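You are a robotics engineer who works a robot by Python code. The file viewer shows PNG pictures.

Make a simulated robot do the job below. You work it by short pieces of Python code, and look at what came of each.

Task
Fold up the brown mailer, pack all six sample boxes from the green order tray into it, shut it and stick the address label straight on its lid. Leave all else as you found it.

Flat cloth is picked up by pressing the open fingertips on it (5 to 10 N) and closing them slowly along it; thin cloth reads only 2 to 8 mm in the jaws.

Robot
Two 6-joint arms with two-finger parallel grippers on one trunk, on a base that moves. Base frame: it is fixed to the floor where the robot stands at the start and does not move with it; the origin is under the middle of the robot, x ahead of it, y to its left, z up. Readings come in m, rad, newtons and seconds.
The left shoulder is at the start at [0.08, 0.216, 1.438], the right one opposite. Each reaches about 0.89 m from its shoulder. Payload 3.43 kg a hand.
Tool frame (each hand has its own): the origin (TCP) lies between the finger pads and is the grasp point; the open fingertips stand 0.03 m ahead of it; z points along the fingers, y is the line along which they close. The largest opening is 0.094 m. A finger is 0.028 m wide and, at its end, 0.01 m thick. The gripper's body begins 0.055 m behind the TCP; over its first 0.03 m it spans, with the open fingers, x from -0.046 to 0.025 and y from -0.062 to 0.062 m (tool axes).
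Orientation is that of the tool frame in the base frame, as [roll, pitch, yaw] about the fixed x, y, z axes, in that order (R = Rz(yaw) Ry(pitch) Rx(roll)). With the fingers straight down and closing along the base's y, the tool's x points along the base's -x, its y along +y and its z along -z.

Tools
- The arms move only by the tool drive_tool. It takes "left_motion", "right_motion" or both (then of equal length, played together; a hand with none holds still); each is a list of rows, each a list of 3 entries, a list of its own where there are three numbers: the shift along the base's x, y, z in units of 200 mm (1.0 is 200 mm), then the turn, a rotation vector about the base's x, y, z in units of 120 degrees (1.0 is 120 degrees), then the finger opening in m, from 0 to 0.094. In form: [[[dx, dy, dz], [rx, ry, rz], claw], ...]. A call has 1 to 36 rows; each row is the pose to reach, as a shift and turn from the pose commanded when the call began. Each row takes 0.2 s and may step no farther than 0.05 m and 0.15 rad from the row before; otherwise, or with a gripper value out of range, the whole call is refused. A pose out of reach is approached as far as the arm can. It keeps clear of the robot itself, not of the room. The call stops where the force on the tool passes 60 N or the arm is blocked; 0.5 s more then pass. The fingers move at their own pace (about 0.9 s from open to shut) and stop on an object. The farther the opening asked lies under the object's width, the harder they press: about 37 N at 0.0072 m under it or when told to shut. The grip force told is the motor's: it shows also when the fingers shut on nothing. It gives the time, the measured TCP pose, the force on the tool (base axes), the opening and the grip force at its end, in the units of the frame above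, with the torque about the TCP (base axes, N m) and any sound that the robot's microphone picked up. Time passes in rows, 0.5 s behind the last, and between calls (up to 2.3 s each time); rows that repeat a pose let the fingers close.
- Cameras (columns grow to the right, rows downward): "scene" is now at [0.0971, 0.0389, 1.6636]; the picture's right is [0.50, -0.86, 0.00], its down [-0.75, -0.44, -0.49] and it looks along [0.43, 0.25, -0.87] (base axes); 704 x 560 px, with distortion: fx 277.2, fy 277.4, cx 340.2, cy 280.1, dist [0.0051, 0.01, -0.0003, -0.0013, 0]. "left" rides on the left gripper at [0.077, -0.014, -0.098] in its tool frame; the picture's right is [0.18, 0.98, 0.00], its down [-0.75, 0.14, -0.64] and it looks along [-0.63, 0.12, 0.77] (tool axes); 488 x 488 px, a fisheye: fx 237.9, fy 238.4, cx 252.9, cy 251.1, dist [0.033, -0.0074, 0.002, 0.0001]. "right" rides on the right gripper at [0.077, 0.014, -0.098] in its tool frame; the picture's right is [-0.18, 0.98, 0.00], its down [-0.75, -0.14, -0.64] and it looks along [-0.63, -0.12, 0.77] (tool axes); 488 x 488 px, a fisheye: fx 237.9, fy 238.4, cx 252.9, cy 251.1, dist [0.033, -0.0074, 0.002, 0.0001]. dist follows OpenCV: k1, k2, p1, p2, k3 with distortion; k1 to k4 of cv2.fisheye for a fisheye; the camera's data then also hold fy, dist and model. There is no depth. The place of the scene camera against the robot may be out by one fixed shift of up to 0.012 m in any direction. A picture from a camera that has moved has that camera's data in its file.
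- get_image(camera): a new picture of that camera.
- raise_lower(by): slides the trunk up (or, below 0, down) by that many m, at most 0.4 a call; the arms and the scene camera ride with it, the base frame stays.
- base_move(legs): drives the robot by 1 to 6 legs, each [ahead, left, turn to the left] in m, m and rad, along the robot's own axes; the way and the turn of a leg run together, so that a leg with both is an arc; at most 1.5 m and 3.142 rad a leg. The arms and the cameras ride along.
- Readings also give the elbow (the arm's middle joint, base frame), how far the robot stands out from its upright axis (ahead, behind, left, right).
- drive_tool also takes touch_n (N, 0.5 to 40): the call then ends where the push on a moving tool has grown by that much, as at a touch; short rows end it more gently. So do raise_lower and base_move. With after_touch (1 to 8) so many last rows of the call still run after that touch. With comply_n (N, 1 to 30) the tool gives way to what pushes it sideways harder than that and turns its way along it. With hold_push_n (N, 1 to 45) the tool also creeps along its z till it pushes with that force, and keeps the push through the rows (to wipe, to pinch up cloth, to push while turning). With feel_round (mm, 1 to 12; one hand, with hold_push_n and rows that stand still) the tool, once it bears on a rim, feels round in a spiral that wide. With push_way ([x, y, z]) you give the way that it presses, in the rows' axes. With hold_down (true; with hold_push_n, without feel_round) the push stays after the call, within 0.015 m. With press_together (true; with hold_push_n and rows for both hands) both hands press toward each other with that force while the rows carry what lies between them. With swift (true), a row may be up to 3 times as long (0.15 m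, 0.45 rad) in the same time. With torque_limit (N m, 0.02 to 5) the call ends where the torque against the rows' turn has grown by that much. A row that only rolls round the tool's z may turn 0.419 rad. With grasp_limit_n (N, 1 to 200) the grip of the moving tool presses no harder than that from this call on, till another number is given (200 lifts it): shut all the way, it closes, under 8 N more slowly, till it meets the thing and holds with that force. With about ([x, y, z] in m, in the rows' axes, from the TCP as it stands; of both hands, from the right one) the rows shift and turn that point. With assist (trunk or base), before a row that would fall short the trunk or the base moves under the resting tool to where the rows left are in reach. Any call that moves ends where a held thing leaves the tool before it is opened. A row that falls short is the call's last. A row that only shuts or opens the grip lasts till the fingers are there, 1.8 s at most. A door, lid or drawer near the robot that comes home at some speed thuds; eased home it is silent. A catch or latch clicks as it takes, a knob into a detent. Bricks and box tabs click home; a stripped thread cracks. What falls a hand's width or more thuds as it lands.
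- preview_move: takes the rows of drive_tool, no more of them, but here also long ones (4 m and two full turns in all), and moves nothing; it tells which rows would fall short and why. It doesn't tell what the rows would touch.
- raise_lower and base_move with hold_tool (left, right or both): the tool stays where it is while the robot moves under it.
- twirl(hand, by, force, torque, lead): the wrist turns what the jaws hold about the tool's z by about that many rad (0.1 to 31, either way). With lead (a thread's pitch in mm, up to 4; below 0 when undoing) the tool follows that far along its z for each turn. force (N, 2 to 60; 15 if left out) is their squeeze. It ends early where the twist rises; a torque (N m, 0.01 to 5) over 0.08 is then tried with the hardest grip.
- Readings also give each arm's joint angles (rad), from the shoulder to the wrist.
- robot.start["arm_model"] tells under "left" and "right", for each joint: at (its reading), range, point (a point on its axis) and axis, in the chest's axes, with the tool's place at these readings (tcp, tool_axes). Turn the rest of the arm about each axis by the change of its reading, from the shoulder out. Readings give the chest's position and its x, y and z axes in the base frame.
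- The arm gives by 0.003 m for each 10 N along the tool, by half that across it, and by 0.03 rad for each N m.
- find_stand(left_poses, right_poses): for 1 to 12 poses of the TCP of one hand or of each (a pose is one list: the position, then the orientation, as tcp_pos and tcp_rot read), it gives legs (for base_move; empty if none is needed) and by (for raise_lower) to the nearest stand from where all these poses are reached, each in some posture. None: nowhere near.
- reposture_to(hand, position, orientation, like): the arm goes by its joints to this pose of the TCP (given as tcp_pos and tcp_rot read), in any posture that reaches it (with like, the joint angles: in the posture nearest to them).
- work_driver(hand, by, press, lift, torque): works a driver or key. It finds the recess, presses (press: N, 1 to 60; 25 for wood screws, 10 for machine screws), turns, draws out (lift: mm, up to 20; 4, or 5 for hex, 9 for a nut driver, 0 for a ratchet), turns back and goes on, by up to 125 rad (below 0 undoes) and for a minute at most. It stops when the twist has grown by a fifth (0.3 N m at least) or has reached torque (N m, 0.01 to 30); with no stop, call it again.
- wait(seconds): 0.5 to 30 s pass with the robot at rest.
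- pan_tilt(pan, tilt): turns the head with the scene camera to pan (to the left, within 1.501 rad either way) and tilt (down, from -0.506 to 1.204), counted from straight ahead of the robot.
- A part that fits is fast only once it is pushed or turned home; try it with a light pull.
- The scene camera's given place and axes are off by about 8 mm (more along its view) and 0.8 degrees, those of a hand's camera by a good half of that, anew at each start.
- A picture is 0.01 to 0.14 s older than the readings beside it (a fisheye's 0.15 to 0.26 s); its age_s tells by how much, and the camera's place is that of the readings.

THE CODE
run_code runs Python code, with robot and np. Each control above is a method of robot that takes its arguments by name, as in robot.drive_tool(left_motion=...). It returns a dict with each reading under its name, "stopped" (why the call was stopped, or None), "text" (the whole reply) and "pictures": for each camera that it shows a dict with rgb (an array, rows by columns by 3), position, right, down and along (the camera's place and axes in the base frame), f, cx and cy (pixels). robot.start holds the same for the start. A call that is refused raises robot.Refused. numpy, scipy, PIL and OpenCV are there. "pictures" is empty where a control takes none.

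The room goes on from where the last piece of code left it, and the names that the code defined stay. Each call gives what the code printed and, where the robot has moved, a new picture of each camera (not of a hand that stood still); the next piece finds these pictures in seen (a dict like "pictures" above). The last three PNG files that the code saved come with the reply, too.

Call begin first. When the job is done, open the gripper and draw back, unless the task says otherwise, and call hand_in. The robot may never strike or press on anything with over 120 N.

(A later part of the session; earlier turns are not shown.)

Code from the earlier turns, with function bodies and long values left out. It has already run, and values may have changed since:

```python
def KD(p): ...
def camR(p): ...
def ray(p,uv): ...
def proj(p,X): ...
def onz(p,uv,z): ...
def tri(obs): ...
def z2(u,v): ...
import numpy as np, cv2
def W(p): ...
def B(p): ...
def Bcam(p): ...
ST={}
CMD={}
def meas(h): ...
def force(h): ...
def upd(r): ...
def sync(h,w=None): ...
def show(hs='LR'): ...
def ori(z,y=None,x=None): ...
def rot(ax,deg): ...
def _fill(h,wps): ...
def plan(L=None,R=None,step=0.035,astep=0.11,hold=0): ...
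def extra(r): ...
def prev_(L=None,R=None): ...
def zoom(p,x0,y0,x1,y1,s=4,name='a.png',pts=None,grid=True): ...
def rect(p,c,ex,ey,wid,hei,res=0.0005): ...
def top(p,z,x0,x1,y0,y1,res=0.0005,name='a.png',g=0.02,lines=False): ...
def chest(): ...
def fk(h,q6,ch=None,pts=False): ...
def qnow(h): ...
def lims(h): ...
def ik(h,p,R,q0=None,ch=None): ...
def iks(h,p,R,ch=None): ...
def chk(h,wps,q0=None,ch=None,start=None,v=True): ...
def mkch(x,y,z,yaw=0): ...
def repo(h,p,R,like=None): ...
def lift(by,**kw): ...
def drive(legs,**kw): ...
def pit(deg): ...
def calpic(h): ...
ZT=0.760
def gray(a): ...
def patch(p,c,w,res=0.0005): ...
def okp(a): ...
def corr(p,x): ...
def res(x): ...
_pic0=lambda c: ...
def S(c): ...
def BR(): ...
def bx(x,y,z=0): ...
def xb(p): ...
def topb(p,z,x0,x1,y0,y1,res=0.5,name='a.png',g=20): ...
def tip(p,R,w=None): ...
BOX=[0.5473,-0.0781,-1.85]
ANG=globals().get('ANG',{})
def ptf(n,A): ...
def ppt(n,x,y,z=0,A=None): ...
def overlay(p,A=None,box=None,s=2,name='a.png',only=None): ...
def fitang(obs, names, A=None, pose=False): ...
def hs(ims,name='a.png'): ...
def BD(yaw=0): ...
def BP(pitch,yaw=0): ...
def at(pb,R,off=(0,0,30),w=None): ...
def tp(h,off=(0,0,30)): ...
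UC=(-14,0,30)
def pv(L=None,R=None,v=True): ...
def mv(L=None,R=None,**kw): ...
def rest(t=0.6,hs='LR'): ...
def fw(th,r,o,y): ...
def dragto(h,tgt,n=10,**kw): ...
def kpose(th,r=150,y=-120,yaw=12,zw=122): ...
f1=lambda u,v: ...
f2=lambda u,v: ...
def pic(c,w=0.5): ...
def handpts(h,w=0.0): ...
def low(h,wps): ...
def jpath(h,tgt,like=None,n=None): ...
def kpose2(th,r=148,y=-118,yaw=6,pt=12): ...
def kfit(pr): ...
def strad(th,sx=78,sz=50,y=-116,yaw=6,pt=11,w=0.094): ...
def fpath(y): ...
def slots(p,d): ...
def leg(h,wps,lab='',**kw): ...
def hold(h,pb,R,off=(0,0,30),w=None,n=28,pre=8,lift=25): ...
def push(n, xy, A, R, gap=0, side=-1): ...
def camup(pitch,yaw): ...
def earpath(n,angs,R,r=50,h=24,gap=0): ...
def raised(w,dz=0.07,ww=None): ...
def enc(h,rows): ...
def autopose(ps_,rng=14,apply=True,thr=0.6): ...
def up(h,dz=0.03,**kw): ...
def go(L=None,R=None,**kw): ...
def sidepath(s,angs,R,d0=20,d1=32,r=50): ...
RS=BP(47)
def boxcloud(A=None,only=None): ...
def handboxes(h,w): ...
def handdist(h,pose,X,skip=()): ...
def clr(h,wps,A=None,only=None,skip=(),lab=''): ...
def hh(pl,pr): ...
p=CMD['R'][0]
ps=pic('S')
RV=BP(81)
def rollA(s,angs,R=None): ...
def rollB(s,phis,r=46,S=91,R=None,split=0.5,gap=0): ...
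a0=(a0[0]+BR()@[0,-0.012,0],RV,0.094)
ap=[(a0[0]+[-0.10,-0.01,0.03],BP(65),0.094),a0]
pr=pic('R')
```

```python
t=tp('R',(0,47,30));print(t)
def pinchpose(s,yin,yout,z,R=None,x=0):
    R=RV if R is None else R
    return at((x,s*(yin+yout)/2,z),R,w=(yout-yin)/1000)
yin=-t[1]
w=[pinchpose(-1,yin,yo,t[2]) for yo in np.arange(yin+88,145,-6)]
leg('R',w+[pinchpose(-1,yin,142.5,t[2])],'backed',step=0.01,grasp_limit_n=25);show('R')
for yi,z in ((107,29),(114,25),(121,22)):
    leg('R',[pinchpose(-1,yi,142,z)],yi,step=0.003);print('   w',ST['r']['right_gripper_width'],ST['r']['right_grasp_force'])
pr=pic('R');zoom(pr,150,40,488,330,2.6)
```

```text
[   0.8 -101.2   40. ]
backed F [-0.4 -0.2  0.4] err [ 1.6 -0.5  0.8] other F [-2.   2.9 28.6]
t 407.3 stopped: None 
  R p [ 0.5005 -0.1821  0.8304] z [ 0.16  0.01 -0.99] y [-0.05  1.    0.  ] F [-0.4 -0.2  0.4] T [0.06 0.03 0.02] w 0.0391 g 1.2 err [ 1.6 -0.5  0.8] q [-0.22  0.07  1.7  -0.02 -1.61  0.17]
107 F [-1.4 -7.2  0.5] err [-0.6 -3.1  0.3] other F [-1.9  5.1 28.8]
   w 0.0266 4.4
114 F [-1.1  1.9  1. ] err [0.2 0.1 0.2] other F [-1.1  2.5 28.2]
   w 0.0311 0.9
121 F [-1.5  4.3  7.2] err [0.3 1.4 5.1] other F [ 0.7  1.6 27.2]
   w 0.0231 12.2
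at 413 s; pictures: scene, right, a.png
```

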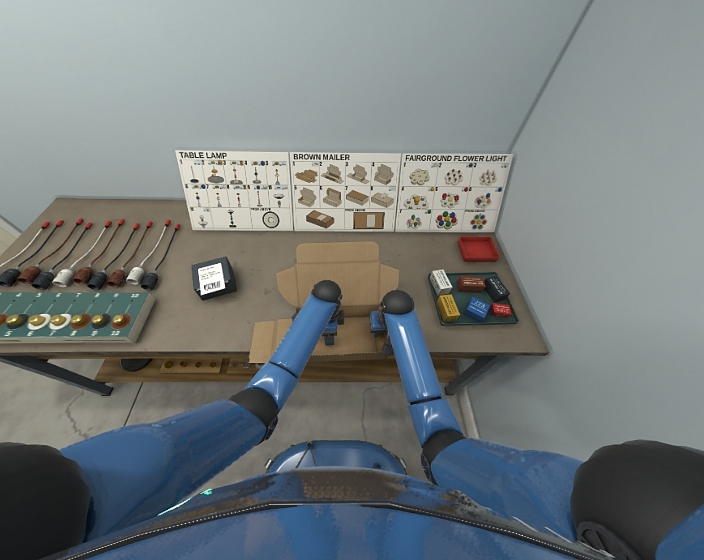

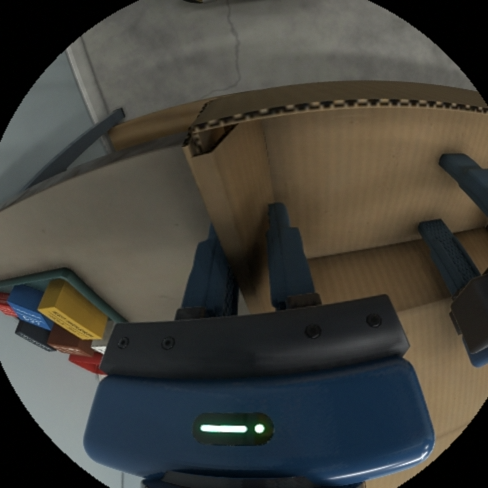

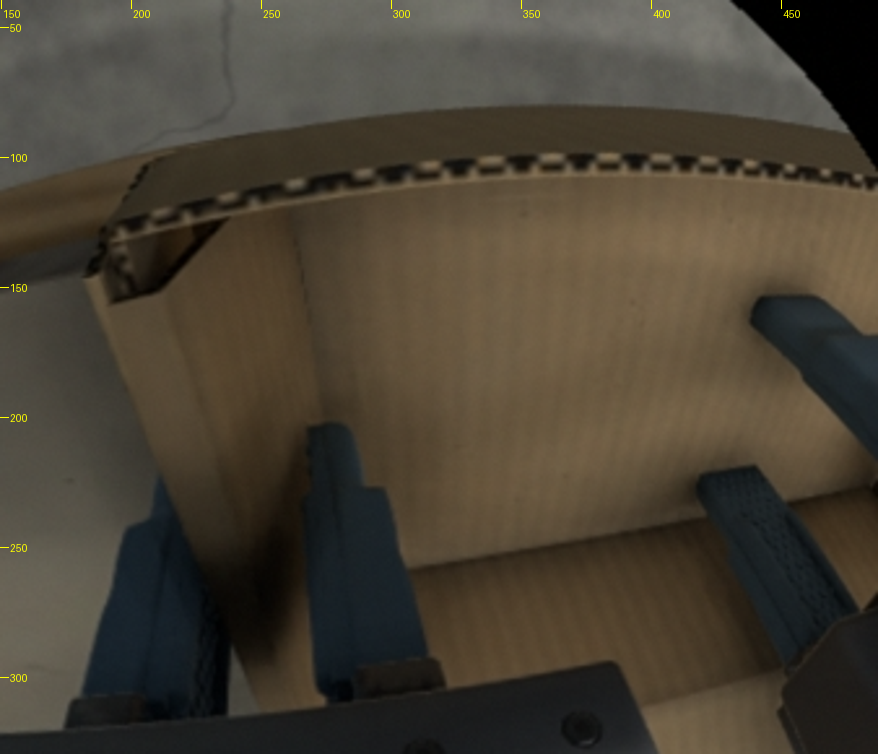

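```python
print(tp('R'))
w=[at((0,-133,26),RV,w=0.016),at((0,-134.5,26),RV,w=0.008),at((0,-135.5,26),RV,w=0.0)]
go(R=w,step=0.002,hold=6,grasp_limit_n=30);print(tp('R'))
print(ST['r']['text'][-300:])
pr=pic('R');zoom(pr,150,40,488,330,2.6)
```

```text
[   0.2 -129.7   27. ]
t 415.2 stopped: None 
  R p [ 0.5004 -0.1941  0.817 ] z [ 0.15  0.03 -0.99] y [-0.05  1.    0.03] F [-0.9  5.6  0.4] T [0.66 0.07 0.05] w 0.0148 g 23.2 err [0.8 1.1 1.4] q [-0.17  0.06  1.66  0.01 -1.57  0.13]
[   0.7 -133.6   27.4]
3.142]
trunk travel left (down, up): [-0.699, 0.141]
robot x, y, heading: [0.0364, -0.0394, 0.427]
stands out: [0.543, 0.377, 0.346, 0.32]
chest position: [0.0351, -0.039, 1.3674]
chest axes: [[0.9113, 0.4117, 0.0025], [-0.4117, 0.9113, -0.0008], [-0.0026, -0.0003, 1.0]]
head pan, tilt: [0.0, 0.951]
at 416 s; pictures: scene, right, a.png
```

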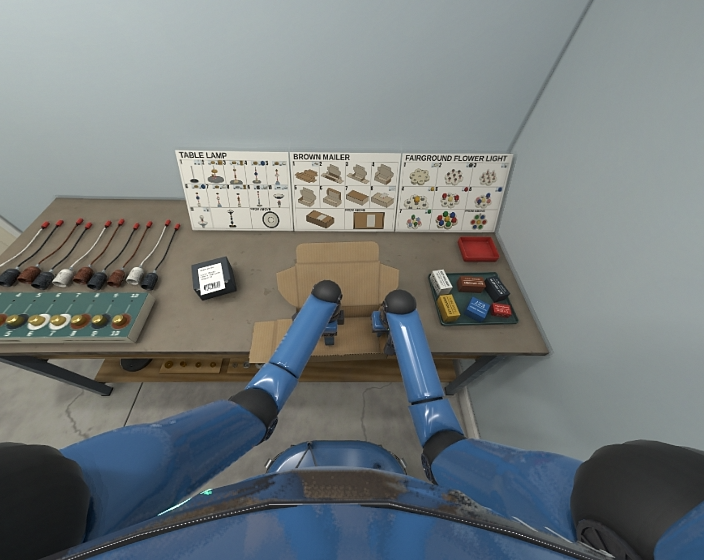

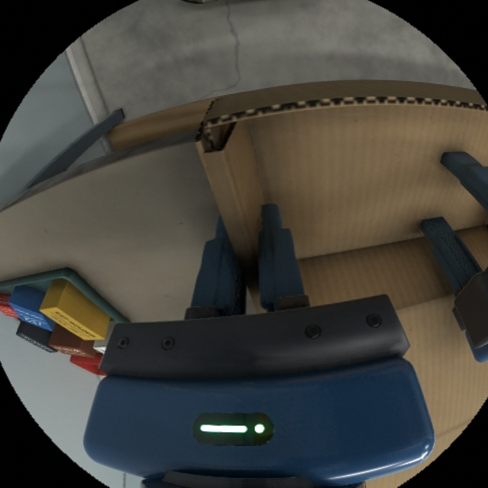

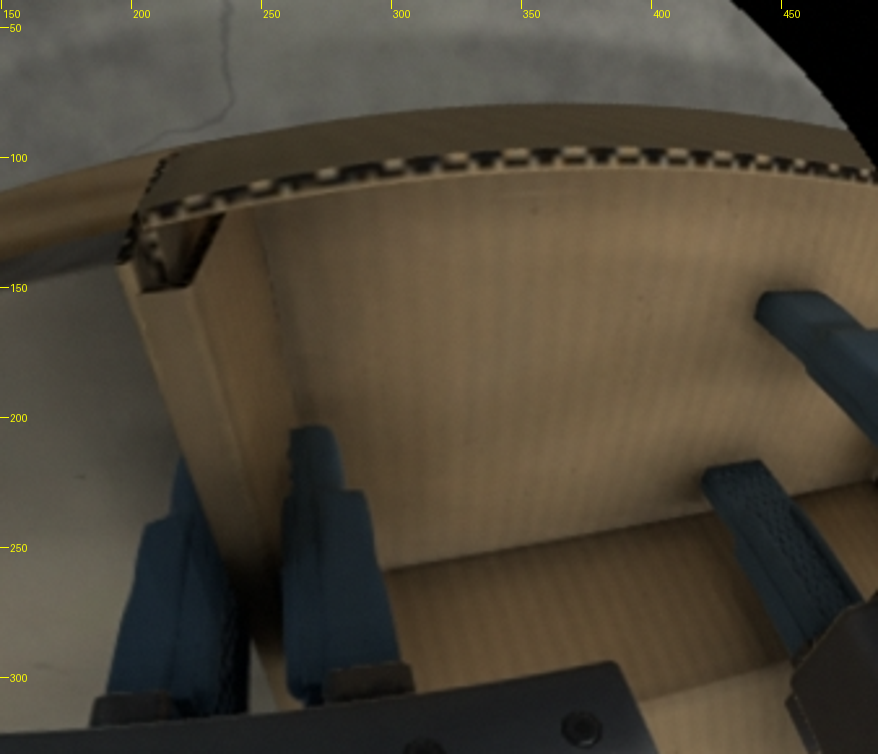

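```python
go(R=[at((0,-133,27),RV,w=0.022)],hold=3,grasp_limit_n=200)
go(R=[at((0,-132,12),RV,w=0.022)],step=0.004,hold=2);print(tp('R'))
go(R=[at((0,-134,12),RV,w=0.012),at((0,-135.5,12),RV,w=0.0)],step=0.002,hold=6);print(tp('R'))
pr=pic('R');zoom(pr,150,40,488,330,2.6)
```

```text
t 416.7 stopped: None 
  R p [ 0.5012 -0.1924  0.8186] z [ 0.15  0.01 -0.99] y [-0.05  1.    0.  ] F [-1.4  2.  -0.7] T [0.04 0.04 0.  ] w 0.022 g 0.5 err [1.8 0.3 2. ] q [-0.18  0.06  1.66 -0.02 -1.57  0.14]
t 418.0 stopped: None 
  R p [ 0.5014 -0.1904  0.8032] z [ 0.15  0.01 -0.99] y [-0.05  1.    0.01] F [0.9 2.1 3.2] T [ 0.16  0.04 -0.02] w 0.0224 g 1.1 err [2.  1.3 1.6] q [-0.19  0.06  1.62 -0.01 -1.52  0.14]
[   1.9 -130.6   13.6]
t 419.7 stopped: None 
  R p [ 0.5007 -0.1942  0.8032] z [ 0.16  0.01 -0.99] y [-0.05  1.    0.  ] F [0.4 3.3 4.2] T [ 0.02 -0.29  0.03] w 0.0127 g 36.6 err [1.1 1.  1.6] q [-0.18  0.06  1.62 -0.02 -1.52  0.14]
[   1.2 -134.5   13.6]
at 420 s; pictures: scene, right, a.png
```

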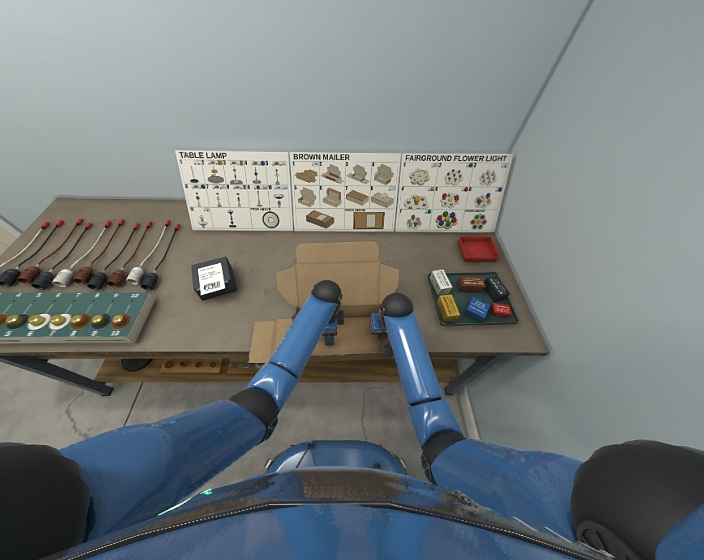

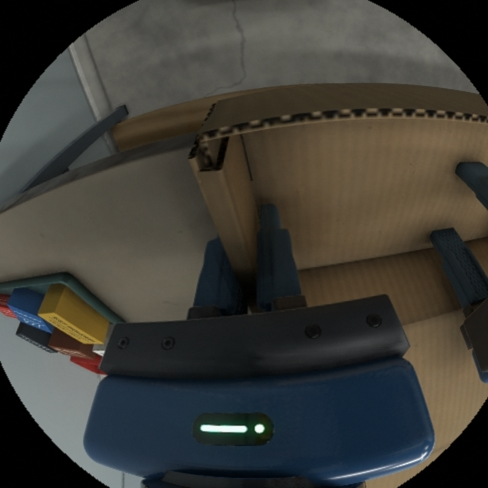

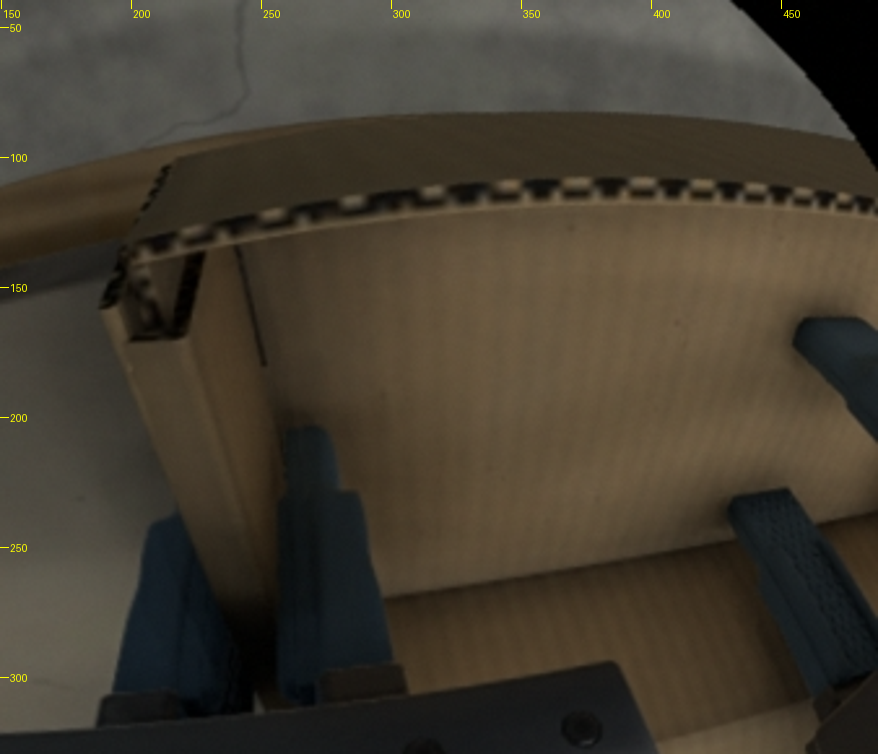

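```python
KEYS0=set(robot.start.keys())|{'pictures'}
def upd(r):
    ST['r']=r
    for k in r:
        if k not in KEYS0 and 'joints allow' not in k: print('  **',k,r[k])
    return r
print(ST['r']['text'])
go(R=[at((0,-130,13),RV,w=0.05)],hold=3,step=0.003)
pr=pic('R');zoom(pr,150,40,488,330,2.6)
```

```text
time: 420.2
left_tcp_pos: [0.4785, 0.1877, 0.7926]
left_tcp_rot: [-3.141, 0.004, 2.043]
left_force: [-2.3, 1.0, 28.5]
left_mean force: [-2.08, 2.06, 27.17]
left_still pressing with: 28
left_ft_torque: [0.01, 0.3, 0.16]
left_gripper_width: 0.0597
left_grasp_force: 0.1
left_joint angles: [-0.429, 0.288, 0.0, 1.292, 0.002, -1.58, -1.093]
left_elbow: [0.1627, 0.1891, 1.0313]
right_tcp_pos: [0.5363, 0.0275, 0.8032]
right_tcp_rot: [3.141, 0.161, -2.672]
right_force: [1.0, 2.9, 5.3]
right_mean force: [-0.8, 2.42, 4.4]
right_ft_torque: [-0.36, 0.58, 0.02]
right_gripper_width: 0.0127
right_grasp_force: 37.0
right_joint angles: [-0.183, 0.058, 0.0, 1.62, -0.021, -1.522, 0.138]
right_elbow: [0.2493, -0.1696, 1.0066]
trunk travel left (down, up): [-0.699, 0.141]
robot x, y, heading: [0.0364, -0.0394, 0.427]
stands out: [0.543, 0.377, 0.346, 0.32]
chest position: [0.0346, -0.04, 1.3675]
chest axes: [[0.9113, 0.4117, 0.0027], [-0.4117, 0.9113, -0.0006], [-0.0027, -0.0006, 1.0]]
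head pan, tilt: [0.0, 0.951]
  ** left_mean force [-2.54, 2.76, 27.9]
  ** left_still pressing with 28
  ** right_mean force [-0.02, 0.34, 0.11]
t 421.3 stopped: None 
  R p [ 0.5003 -0.1892  0.8035] z [ 0.15  0.01 -0.99] y [-0.05  1.    0.  ] F [ 0.1 -0.6  0. ] T [-0.02 -0.01 -0.06] w 0.0497 g 0.0 err [0.9 0.5 0.9] q [-0.2   0.06  1.62 -0.02 -1.53  0.15]
  ** left_mean force [-2.9, 2.67, 27.69]
  ** left_still pressing with 28
  ** right_mean force [-0.13, 0.12, -0.16]
at 422 s; pictures: scene, right, a.png
```

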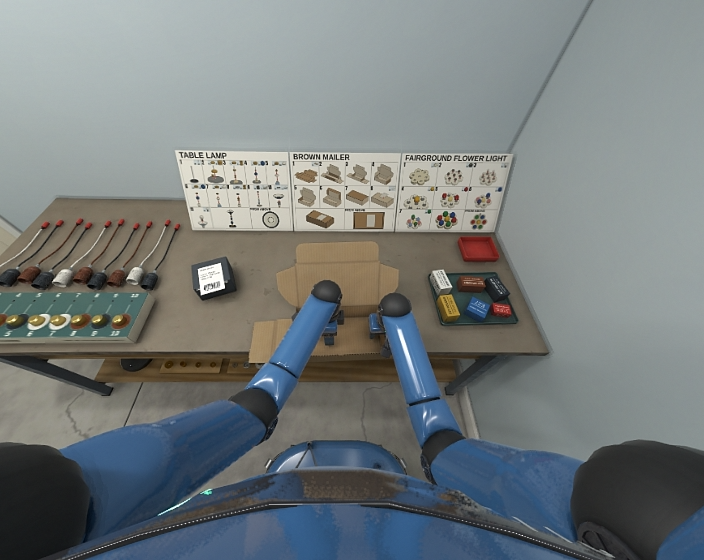

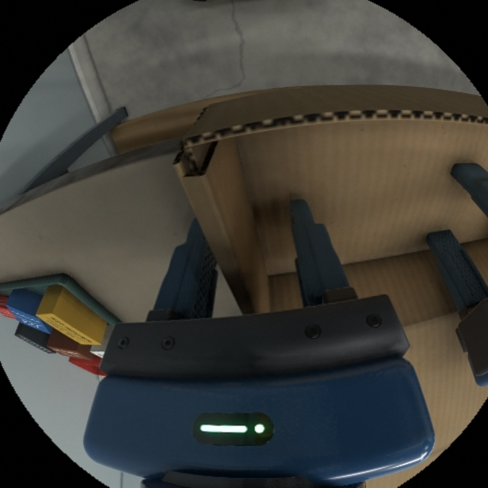

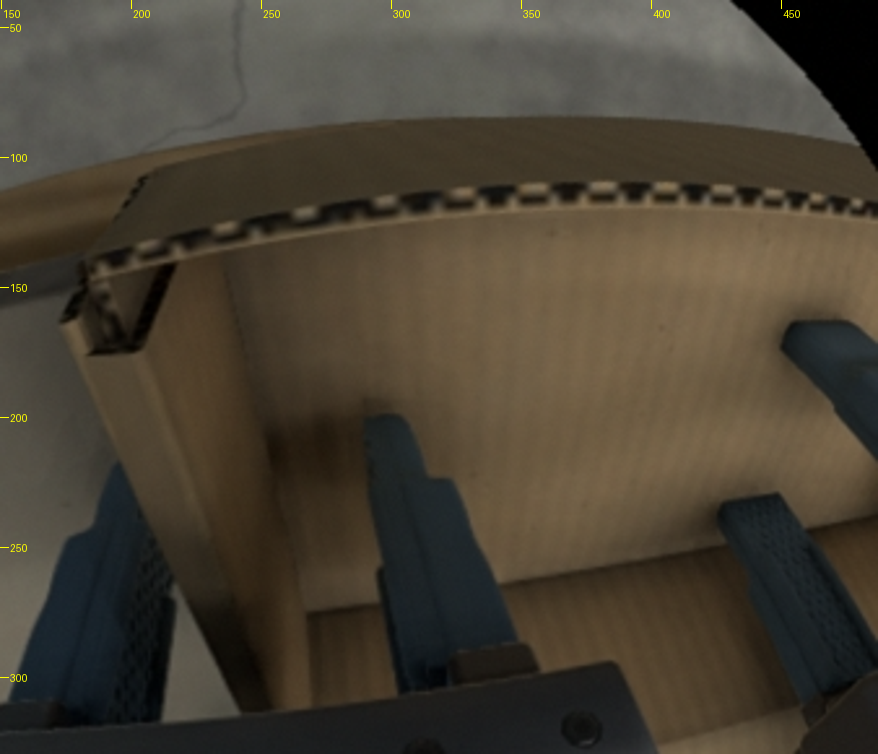

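```python
KEYS0|={'left_mean force','right_mean force','left_still pressing with','right_still pressing with'}
print([xb(x).round(1) for x in onz(pr,[(238,150),(250,195),(267.5,272)],ZT+0.003)])
print('top',[xb(x).round(1) for x in onz(pr,[(183,175),(201,174.5),(173,163)],ZT+0.070)])
go(R=[at((0,-125,13),RV,w=0.06)],quiet=True);mv(R=[at((0,-125,85),RV)],quiet=True)
mv(R=[at((25,-60,85),BP(75,-60),w=0.094)],quiet=True) if hh(CMD['L'],at((25,-60,85),BP(75,-60),w=0.094))[0]>15 else print('too near',hh(CMD['L'],at((25,-60,85),BP(75,-60),w=0.094)))
pr=pic('R');zoom(pr,150,40,488,330,2.6)
```

```text
[array([ -48.1, -128.9,    3. ]), array([ -16.5, -128.2,    3. ]), array([  65.5, -128.5,    3. ])]
top [array([ -73.2, -137.9,   70. ]), array([ -72., -133.,   70.]), array([ -77.5, -139.3,   70. ])]
too near (-37.0, 'wrist')
at 424 s; pictures: scene, right, a.png
```

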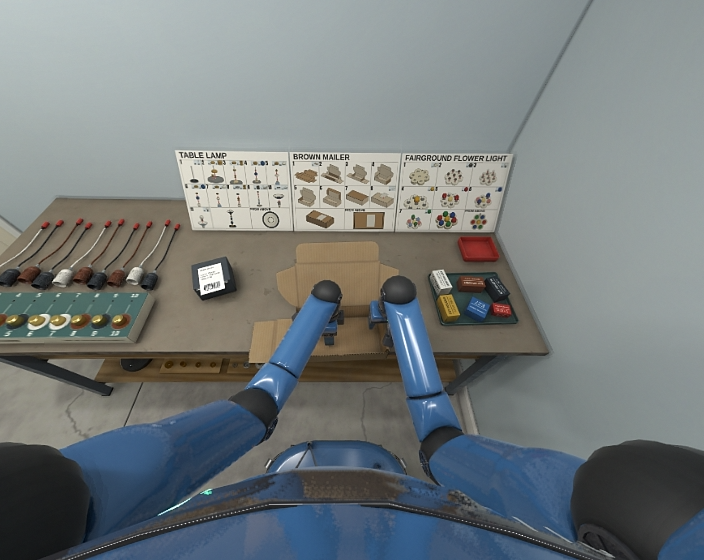

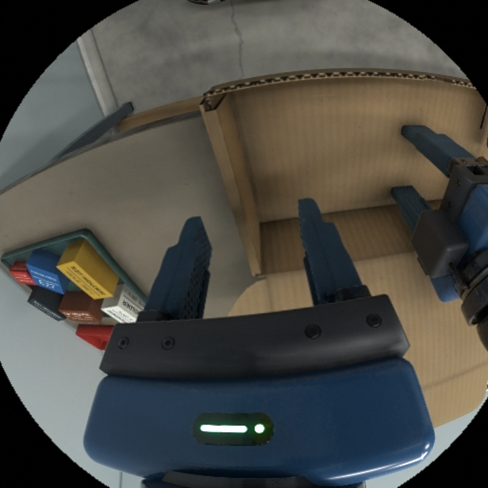

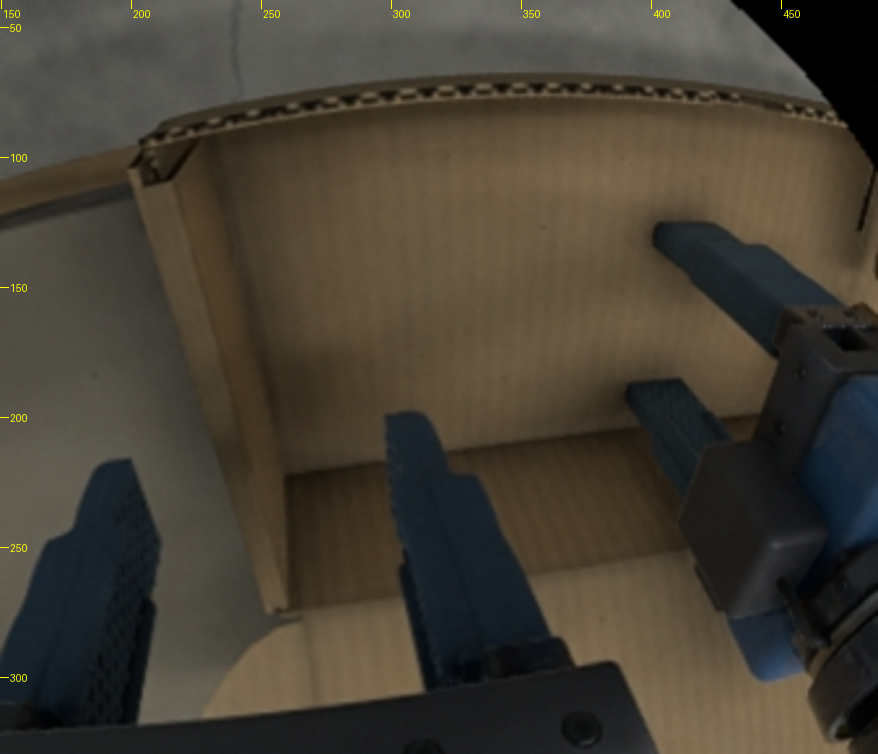

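```python
def _pic0(c):
    n={'L':'left','R':'right','S':'scene'}[c];r=robot.get_image(camera=n)
    for k in r:
        if k not in KEYS0 and 'joints allow' not in k: print('  **img',k,r[k])
    return Bcam(r['pictures'][n])
ANG.update(Sr=89,Br=90,Ir=89,Fer=90,Ker=90,F=86,K=87)
up('L',0.02,step=0.007)
mv(L=[at((15,35,95),BD(-90)),at((-20,120,110),BP(80,-60),w=0.0)],quiet=True)
mv(R=[at((0,-125,100),RV),at((15,-90,100),BP(85,45),w=0.06),at((15,-35,95),BD(90))],quiet=True)
hold('R',(15,-35,2),BD(90),n=28,lift=20)
pr=pic('R');autopose([pr]);
s0=sidepath(1,[0],RS,d0=24)[0];s0=(s0[0]+[0,0,-0.008],RS);s1=(s0[0]+[-0.035,0,0],RS);s2=(s1[0]+[0.06,0.0,0.16],RS,0.0)
wl=jpath('L',s2)+[(s1[0]+[0,0,0.07],RS)];clr('L',wl+[s1]);pv(L=wl+[s1,s0]+sidepath(1,range(0,91,15),RS));print(s0[0]+RS@np.array(UC)/1000)
overlay(pr,box=(0,0,488,300),s=2,only=['base','F','K','Sr','Ir'])
```

```text
resync L [  1.    0.4 -14. ]
  ** stopped in row 5 (right hand) the force on the tool changed by as much as was asked; the commanded pose now lies on the row's line, as far along as the tool got
hold R [ 16.1 -34.3   2.3] [-4.6 -5.1 28. ]
  **img taken 
slots [[-39.0, -132.0, 11.5, 3.0, 0.7], [39.0, -132.0, 4.5, 3.0, 0.82]] shift [ 7.9  3.  -0. ] BOX [ 0.5055 -0.0563  2.7786]
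  jpath L [-0.2   0.05  1.93  0.13 -1.86 -0.76] -> [-0.16 -0.44  2.23 -0.16 -1.06  0.24] hand box [0.235 0.003 0.848] [0.537 0.201 1.14 ]
  clr  L 18.9 tip- Sl row 36 / 40 | over bench minz 88
  preview: every row is in reach
[0.4372 0.1407 0.7344]
at 437 s; pictures: scene, right, left, a.png
```

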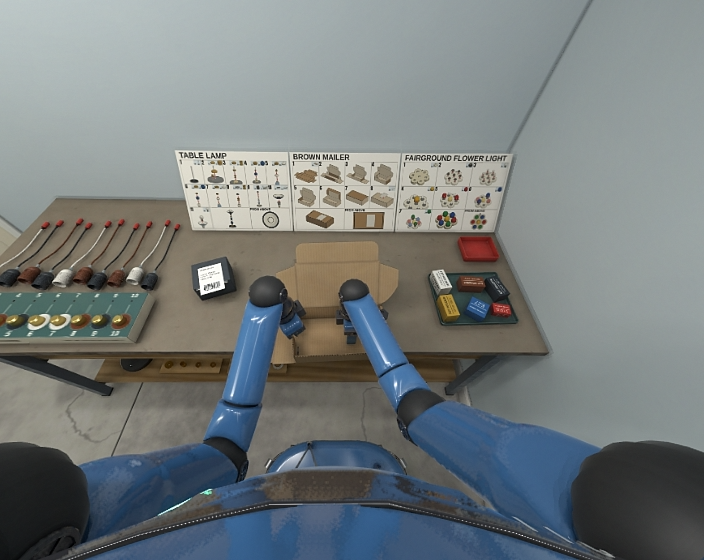

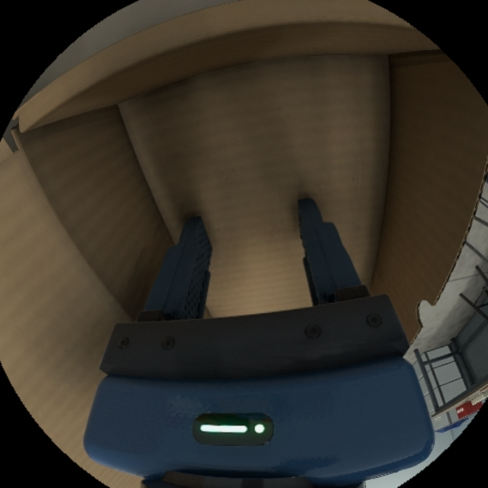

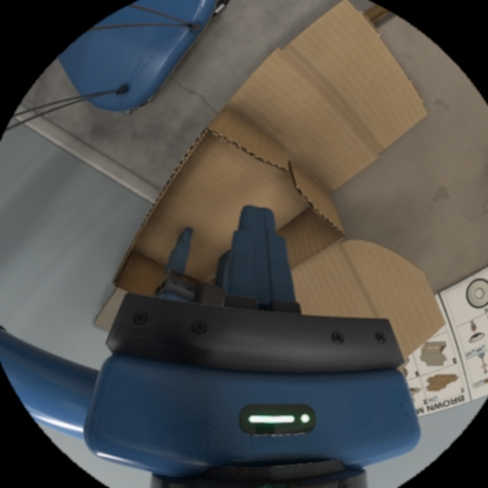

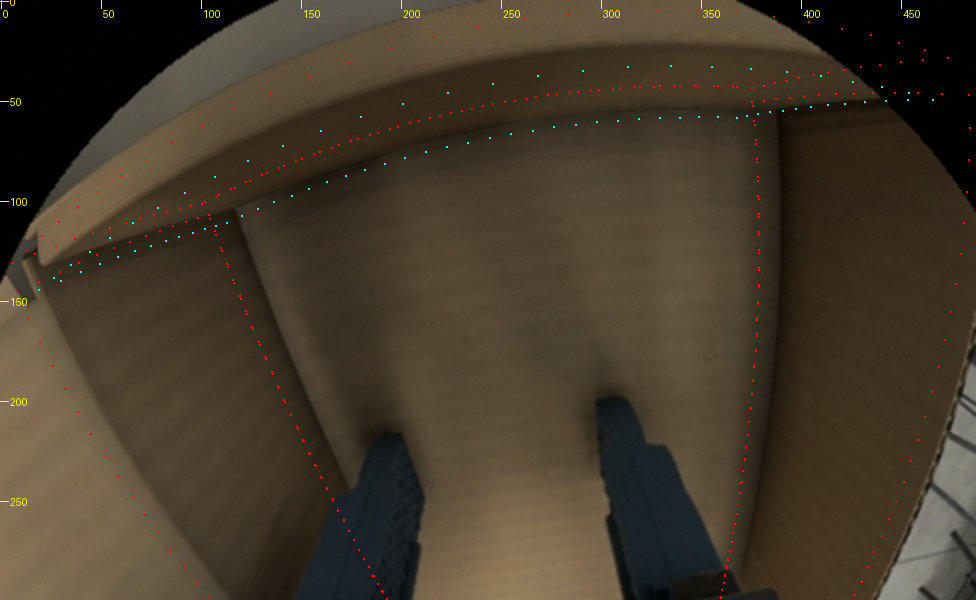

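```python
KEYS0|={'taken'}
def upd(r):
    ST['r']=r
    for k in r:
        if k not in KEYS0 and 'joints allow' not in k and not k.startswith('stopped in'): print('  **',k,r[k])
    return r
BOX[:]=[0.4977,-0.0596,2.78];pl=S('L')
fitang([(pl,'Il',(68,278.5),(427,113)),(pl,'Sl',(75,206),(379,155)),(pl,'Sl',(-75,206),(277,49)),(pl,'F',(-142,135),(208,129)),(pl,'K',(141,135),(343,236)),(pr,'base',(72.5,-129.5),(117,104)),(pr,'base',(-72.5,-129.5),(388,56))],['F','K'],pose=True)
s0=sidepath(1,[0],RS,d0=24)[0];s0=(s0[0]+[0,0,-0.008],RS);s1=(s0[0]+[-0.035,0,0],RS);s2=(s1[0]+[0.06,0.0,0.16],RS,0.0)
wl=jpath('L',s2)+[(s1[0]+[0,0,0.07],RS)];print(s0[0]+RS@np.array(UC)/1000)
mv(L=wl+[s1],quiet=True);go(L=[s0],step=0.01,hold=1,quiet=True)
kw=dict(d0=24,d1=36)
leg('L',sidepath(1,[0,8,16,24,32,40,48],RS,**kw),48,step=0.006)
leg('L',sidepath(1,[58,68,78,85],RS,**kw),85,step=0.006)
leg('L',sidepath(1,[75,62,50,40,30],RS,d0=20,d1=26),30,step=0.01)
p=CMD['L'][0];mv(L=[(p+[-0.03,0.005,0.005],),(p+[-0.03,0.01,0.10],)],quiet=True)
ps=pic('S');ANG['Sl']=48
overlay(ps,box=(230,240,400,390),s=5)
```

```text
{'F': np.float64(85.9), 'K': np.float64(88.1)} BOX [ 0.4977 -0.0593  2.7538] res [-0.3  0.8 -0.8  2.  -0.2 -0.8 -1.1  1.6  0.2 -0.2  2.   1.3 -1.   0.6]
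  jpath L [-0.2   0.05  1.93  0.13 -1.86 -0.76] -> [-0.19 -0.46  2.24 -0.18 -1.05  0.26] hand box [0.227 0.002 0.847] [0.536 0.198 1.139]
[0.4295 0.1377 0.7344]
48 F [-6.9  5.5  1. ] err [-3.5  2.3  1.1] other F [ 0.9 -4.9 26.2]
85 F [-6.8  4.   2.4] err [-3.   1.5  2.2] other F [ 2.  -3.9 27.5]
30 F [ 0.5 -0.   0.6] err [-0.8  0.2  0.2] other F [-1.4 -4.1 26.6]
at 453 s; pictures: scene, left, a.png
```

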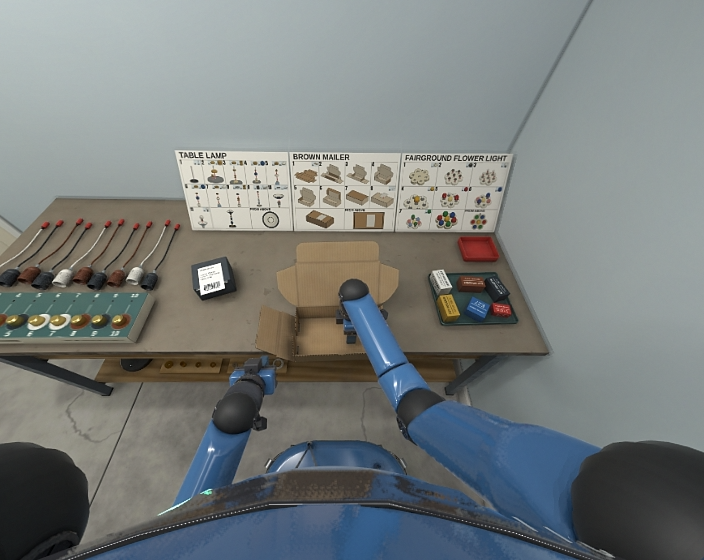

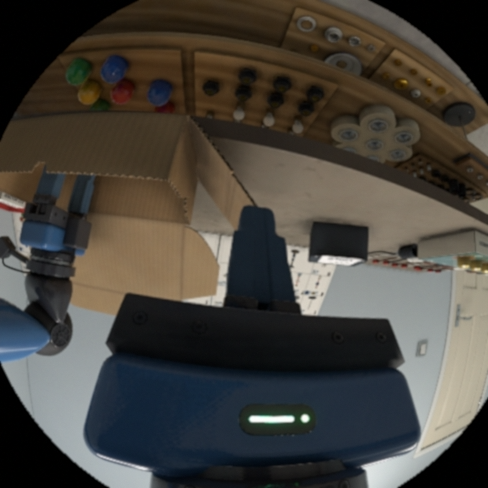

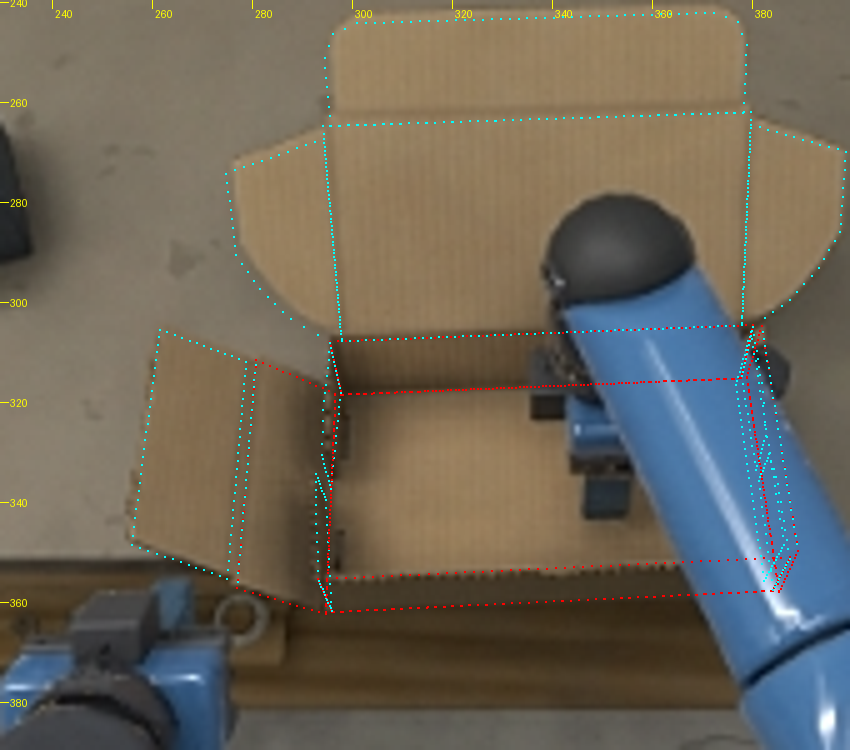

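```python
a0=rollA(1,[(48,38)])[0];a0=(a0[0]+BR()@[0,0.012,0],RV,0.094)
ap=[(a0[0]+[-0.10,0.01,0.03],BP(65),0.094),a0]
clr('L',ap);print([hh(w,CMD['R']) for w in rollB(1,[60,90,120])])
assert pv(L=ap+rollA(1,[(60,38),(82,36)])+rollB(1,[0,30,60,90,120,150,175]))
go(L=ap,quiet=True,step=0.025)
leg('L',rollA(1,[(48,38),(58,38),(66,38)]),'up',step=0.01)
go(L=[at((0,150,165),RV)] if False else [CMD['L']],quiet=True)
pl=pic('L');ps=pic('S',0);ANG['Sl']=66
hs([overlay(pl,box=(0,60,300,330),s=2.8,name=None,only=['Fel','Kel','Sl']),zoom(ps,270,295,320,370,10,None)])
```

```text
clr  L 9.8 tip- Il row 8 / 23 | over bench minz 67
[(75.8, 'r-'), (62.1, 'r-'), (64.4, 'r-')]
  preview: every row is in reach
up F [-0.1  0.5 -0.6] err [ 0.4 -0.7  1.2] other F [-0.6 -3.9 26.9]
at 458 s; pictures: scene, left, a.png
```

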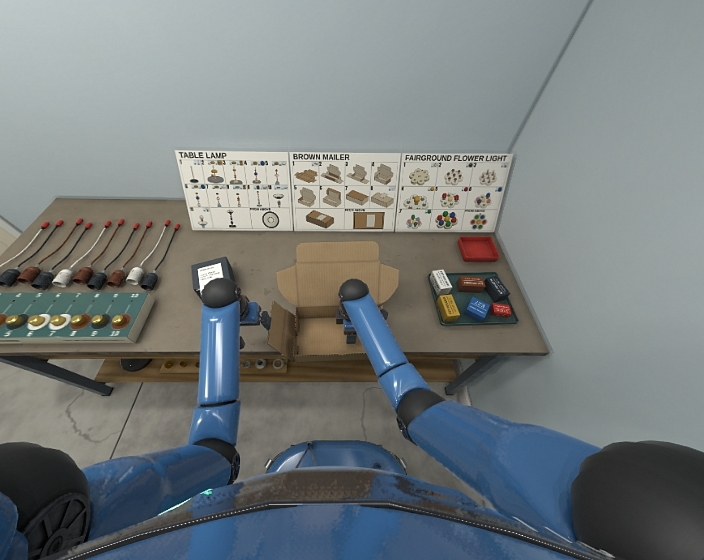

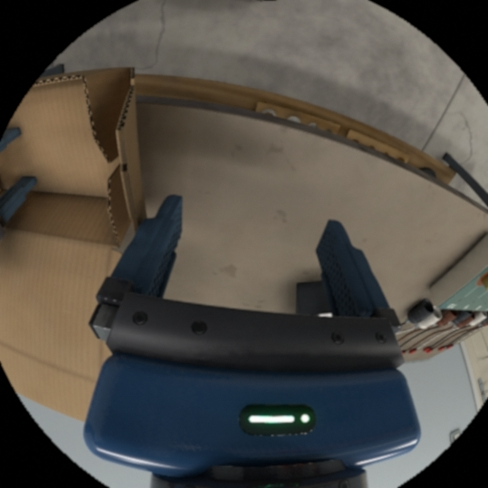

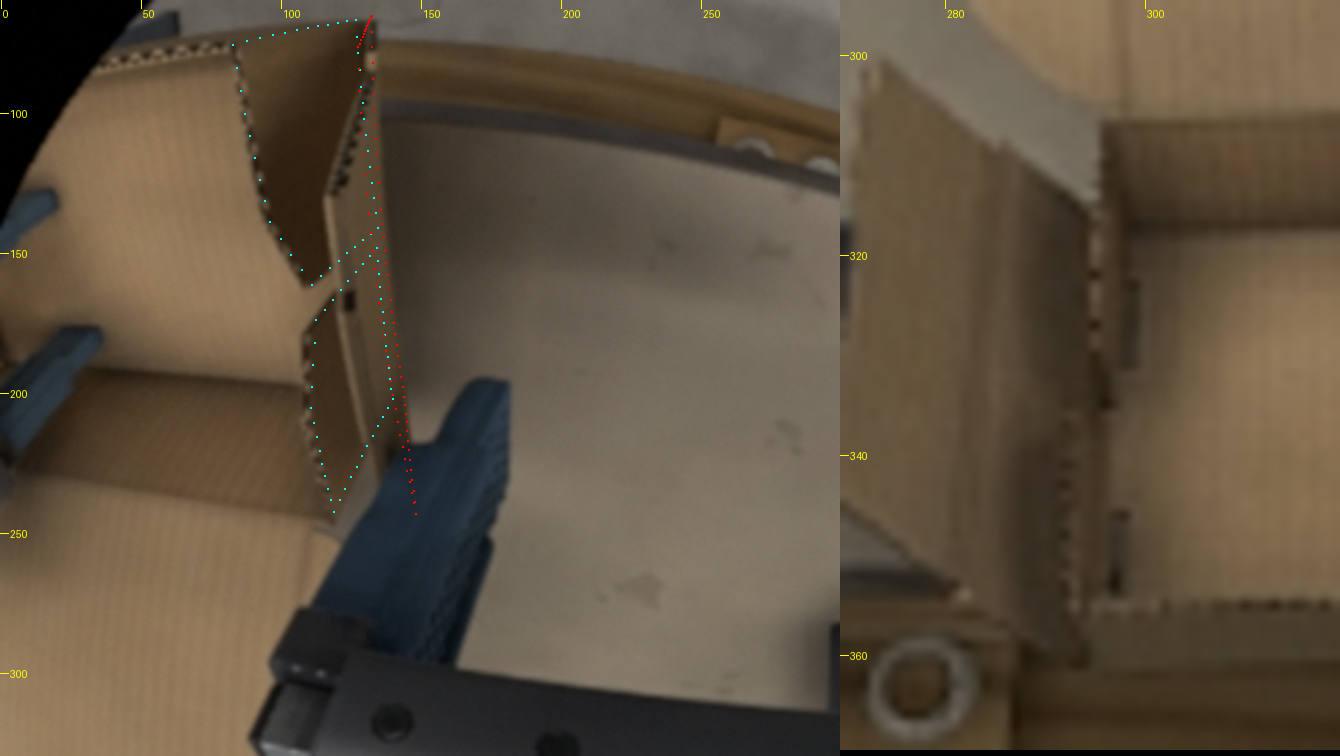

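```python
leg('L',rollA(1,[(74,37),(82,36),(86,28)]),'up',step=0.01)
leg('L',rollB(1,[0,12,24,36,48,60,72,84,96]),96,step=0.007)
leg('L',rollB(1,[106,116,128,140]),140,step=0.007)
t=tp('L',(0,-47,30));print(t);yin=t[1]
w=[pinchpose(1,yin,yo,t[2]) for yo in np.arange(yin+88,146,-6)]
leg('L',w+[pinchpose(1,yin,143,t[2])],'backed',step=0.01,grasp_limit_n=200)
leg('L',[pinchpose(1,108,143,28)],108,step=0.003);leg('L',[pinchpose(1,114,143,20)],114,step=0.003);show('L')
pl=pic('L');zoom(pl,40,60,380,330,2.6)
```

```text
up F [-0.8  0.2  0.2] err [-0.8 -0.4  1.6] other F [-0.5 -3.3 27. ]
96 F [-0.1  0.5  1.4] err [-0.6  0.5  3.3] other F [-0.9 -2.1 27.3]
140 F [ 0.4 -2.2  2.6] err [-0.4 -0.2  1.5] other F [-1.  -2.  28.3]
[ -0.4 101.1  40.9]
backed F [-0.5  0.3  2.4] err [-2.5  0.7  2.5] other F [-1.  -2.7 27.3]
108 F [-0.5 -1.8  0.8] err [-1.6 -0.5  1.6] other F [-1.5 -1.1 26.7]
114 F [-1.3 -2.   2.7] err [-1.4  0.6  1.4] other F [-0.2 -1.9 26.1]
t 472.5 stopped: None 
  L p [0.4854 0.0695 0.811 ] z [ 0.17  0.01 -0.99] y [-0.05  1.   -0.  ] F [-1.2 -2.1  2.7] T [-0.15  0.03  0.03] w 0.0293 g 1.3 err [-1.4  0.6  1.4] q [-0.27  0.03  1.67 -0.05 -1.55  0.31]
at 473 s; pictures: scene, left, a.png
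```

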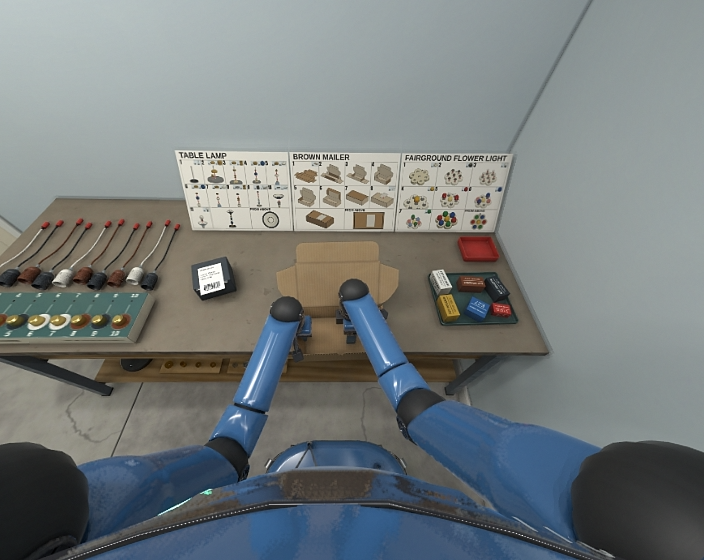

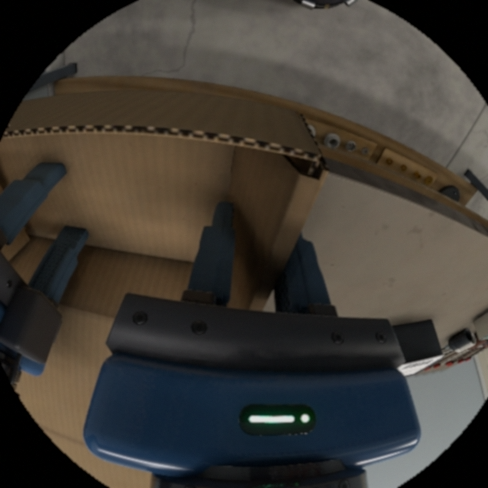

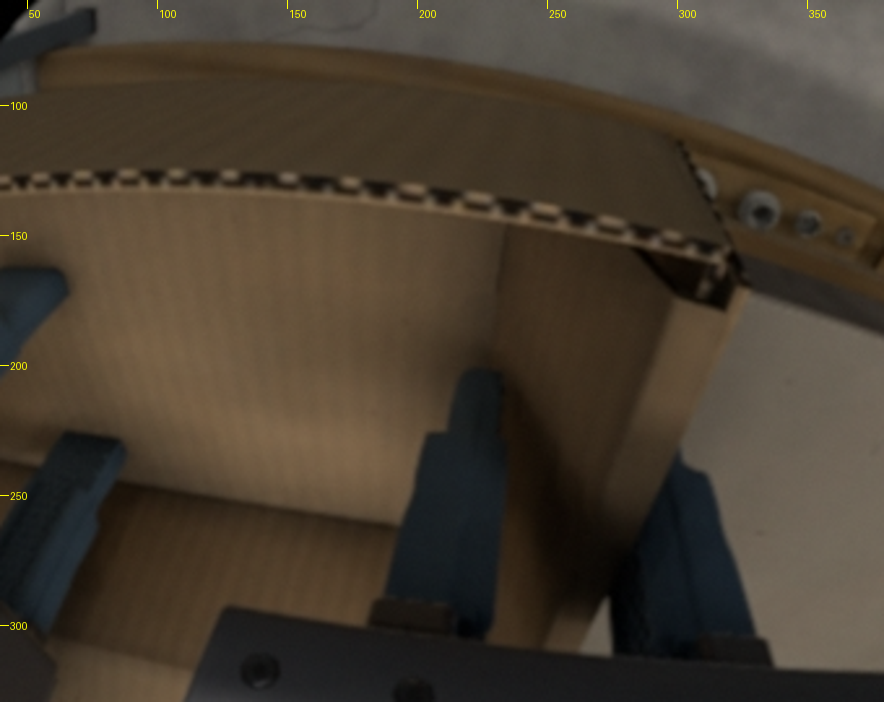

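```python
for yi,yo,z in ((118,142.5,14),(122,142,13),(126,142,13),(130,142,13)):
    go(L=[pinchpose(1,yi,yo,z)],step=0.003,hold=3)
    print(tp('L'))
go(L=[at((0,135.5,13),RV,w=0.0)],hold=6);print(tp('L'))
pl=pic('L');a=zoom(pl,140,80,380,330,2.6,None)
go(L=[at((0,130,13),RV,w=0.05)],hold=3,step=0.003)
pl2=pic('L');hs([a,zoom(pl2,140,80,380,330,2.6,None)])
```

```text
t 474.3 stopped: None 
  L p [0.4857 0.0687 0.811 ] z [ 0.16 -0.01 -0.99] y [-0.05  1.   -0.02] F [ 0.4 -2.7 14.5] T [-0.44  0.2  -0.02] w 0.0273 g 14.4 err [-1.1 -1.9  7.4] q [-0.26  0.04  1.66 -0.03 -1.54  0.3 ]
[ -1.1 127.8  21.4]
t 475.4 stopped: None 
  L p [0.4844 0.071  0.8103] z [ 0.17 -0.03 -0.99] y [-0.05  1.   -0.04] F [-0.9 -3.8 15.6] T [-0.97  0.26 -0.01] w 0.0233 g 18.7 err [-2.2 -1.4  7.7] q [-0.24  0.03  1.67 -0.01 -1.54  0.29]
[ -2.1 129.7  20.7]
t 476.8 stopped: None 
  L p [0.486  0.0721 0.8113] z [ 0.16 -0.03 -0.99] y [-0.05  1.   -0.04] F [-0.1 -5.4 15.3] T [-1.15  0.05  0.06] w 0.0212 g 23.1 err [-0.6 -2.3  8.7] q [-0.24  0.03  1.67 -0.   -1.54  0.29]
[ -0.5 130.5  21.7]
t 477.7 stopped: None 
  L p [0.4862 0.0722 0.8109] z [ 0.16 -0.04 -0.99] y [-0.05  1.   -0.05] F [-1.3 -8.2 14.8] T [-1.32 -0.02  0.09] w 0.0186 g 28.4 err [-0.2 -4.2  8.3] q [-0.23  0.03  1.68  0.   -1.54  0.28]
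[ -0.2 130.4  21.3]
t 479.3 stopped: None 
  L p [0.4866 0.0741 0.8102] z [ 0.17 -0.04 -0.99] y [-0.05  1.   -0.05] F [-1.2 -4.9 14.9] T [-1.39 -0.04  0.02] w 0.0168 g 35.1 err [ 0.1 -1.8  7.6] q [-0.23  0.02  1.68  0.   -1.53  0.28]
[  0.2 132.3  20.6]
t 480.9 stopped: None 
  L p [0.485  0.0707 0.8044] z [ 0.16  0.   -0.99] y [-0.04  1.   -0.  ] F [0.2 0.2 0.8] T [-0.01 -0.02 -0.02] w 0.0495 g 0.1 err [-1.7  0.4  1.8] q [-0.26  0.04  1.65 -0.04 -1.53  0.3 ]
at 481 s; pictures: scene, left, a.png
```

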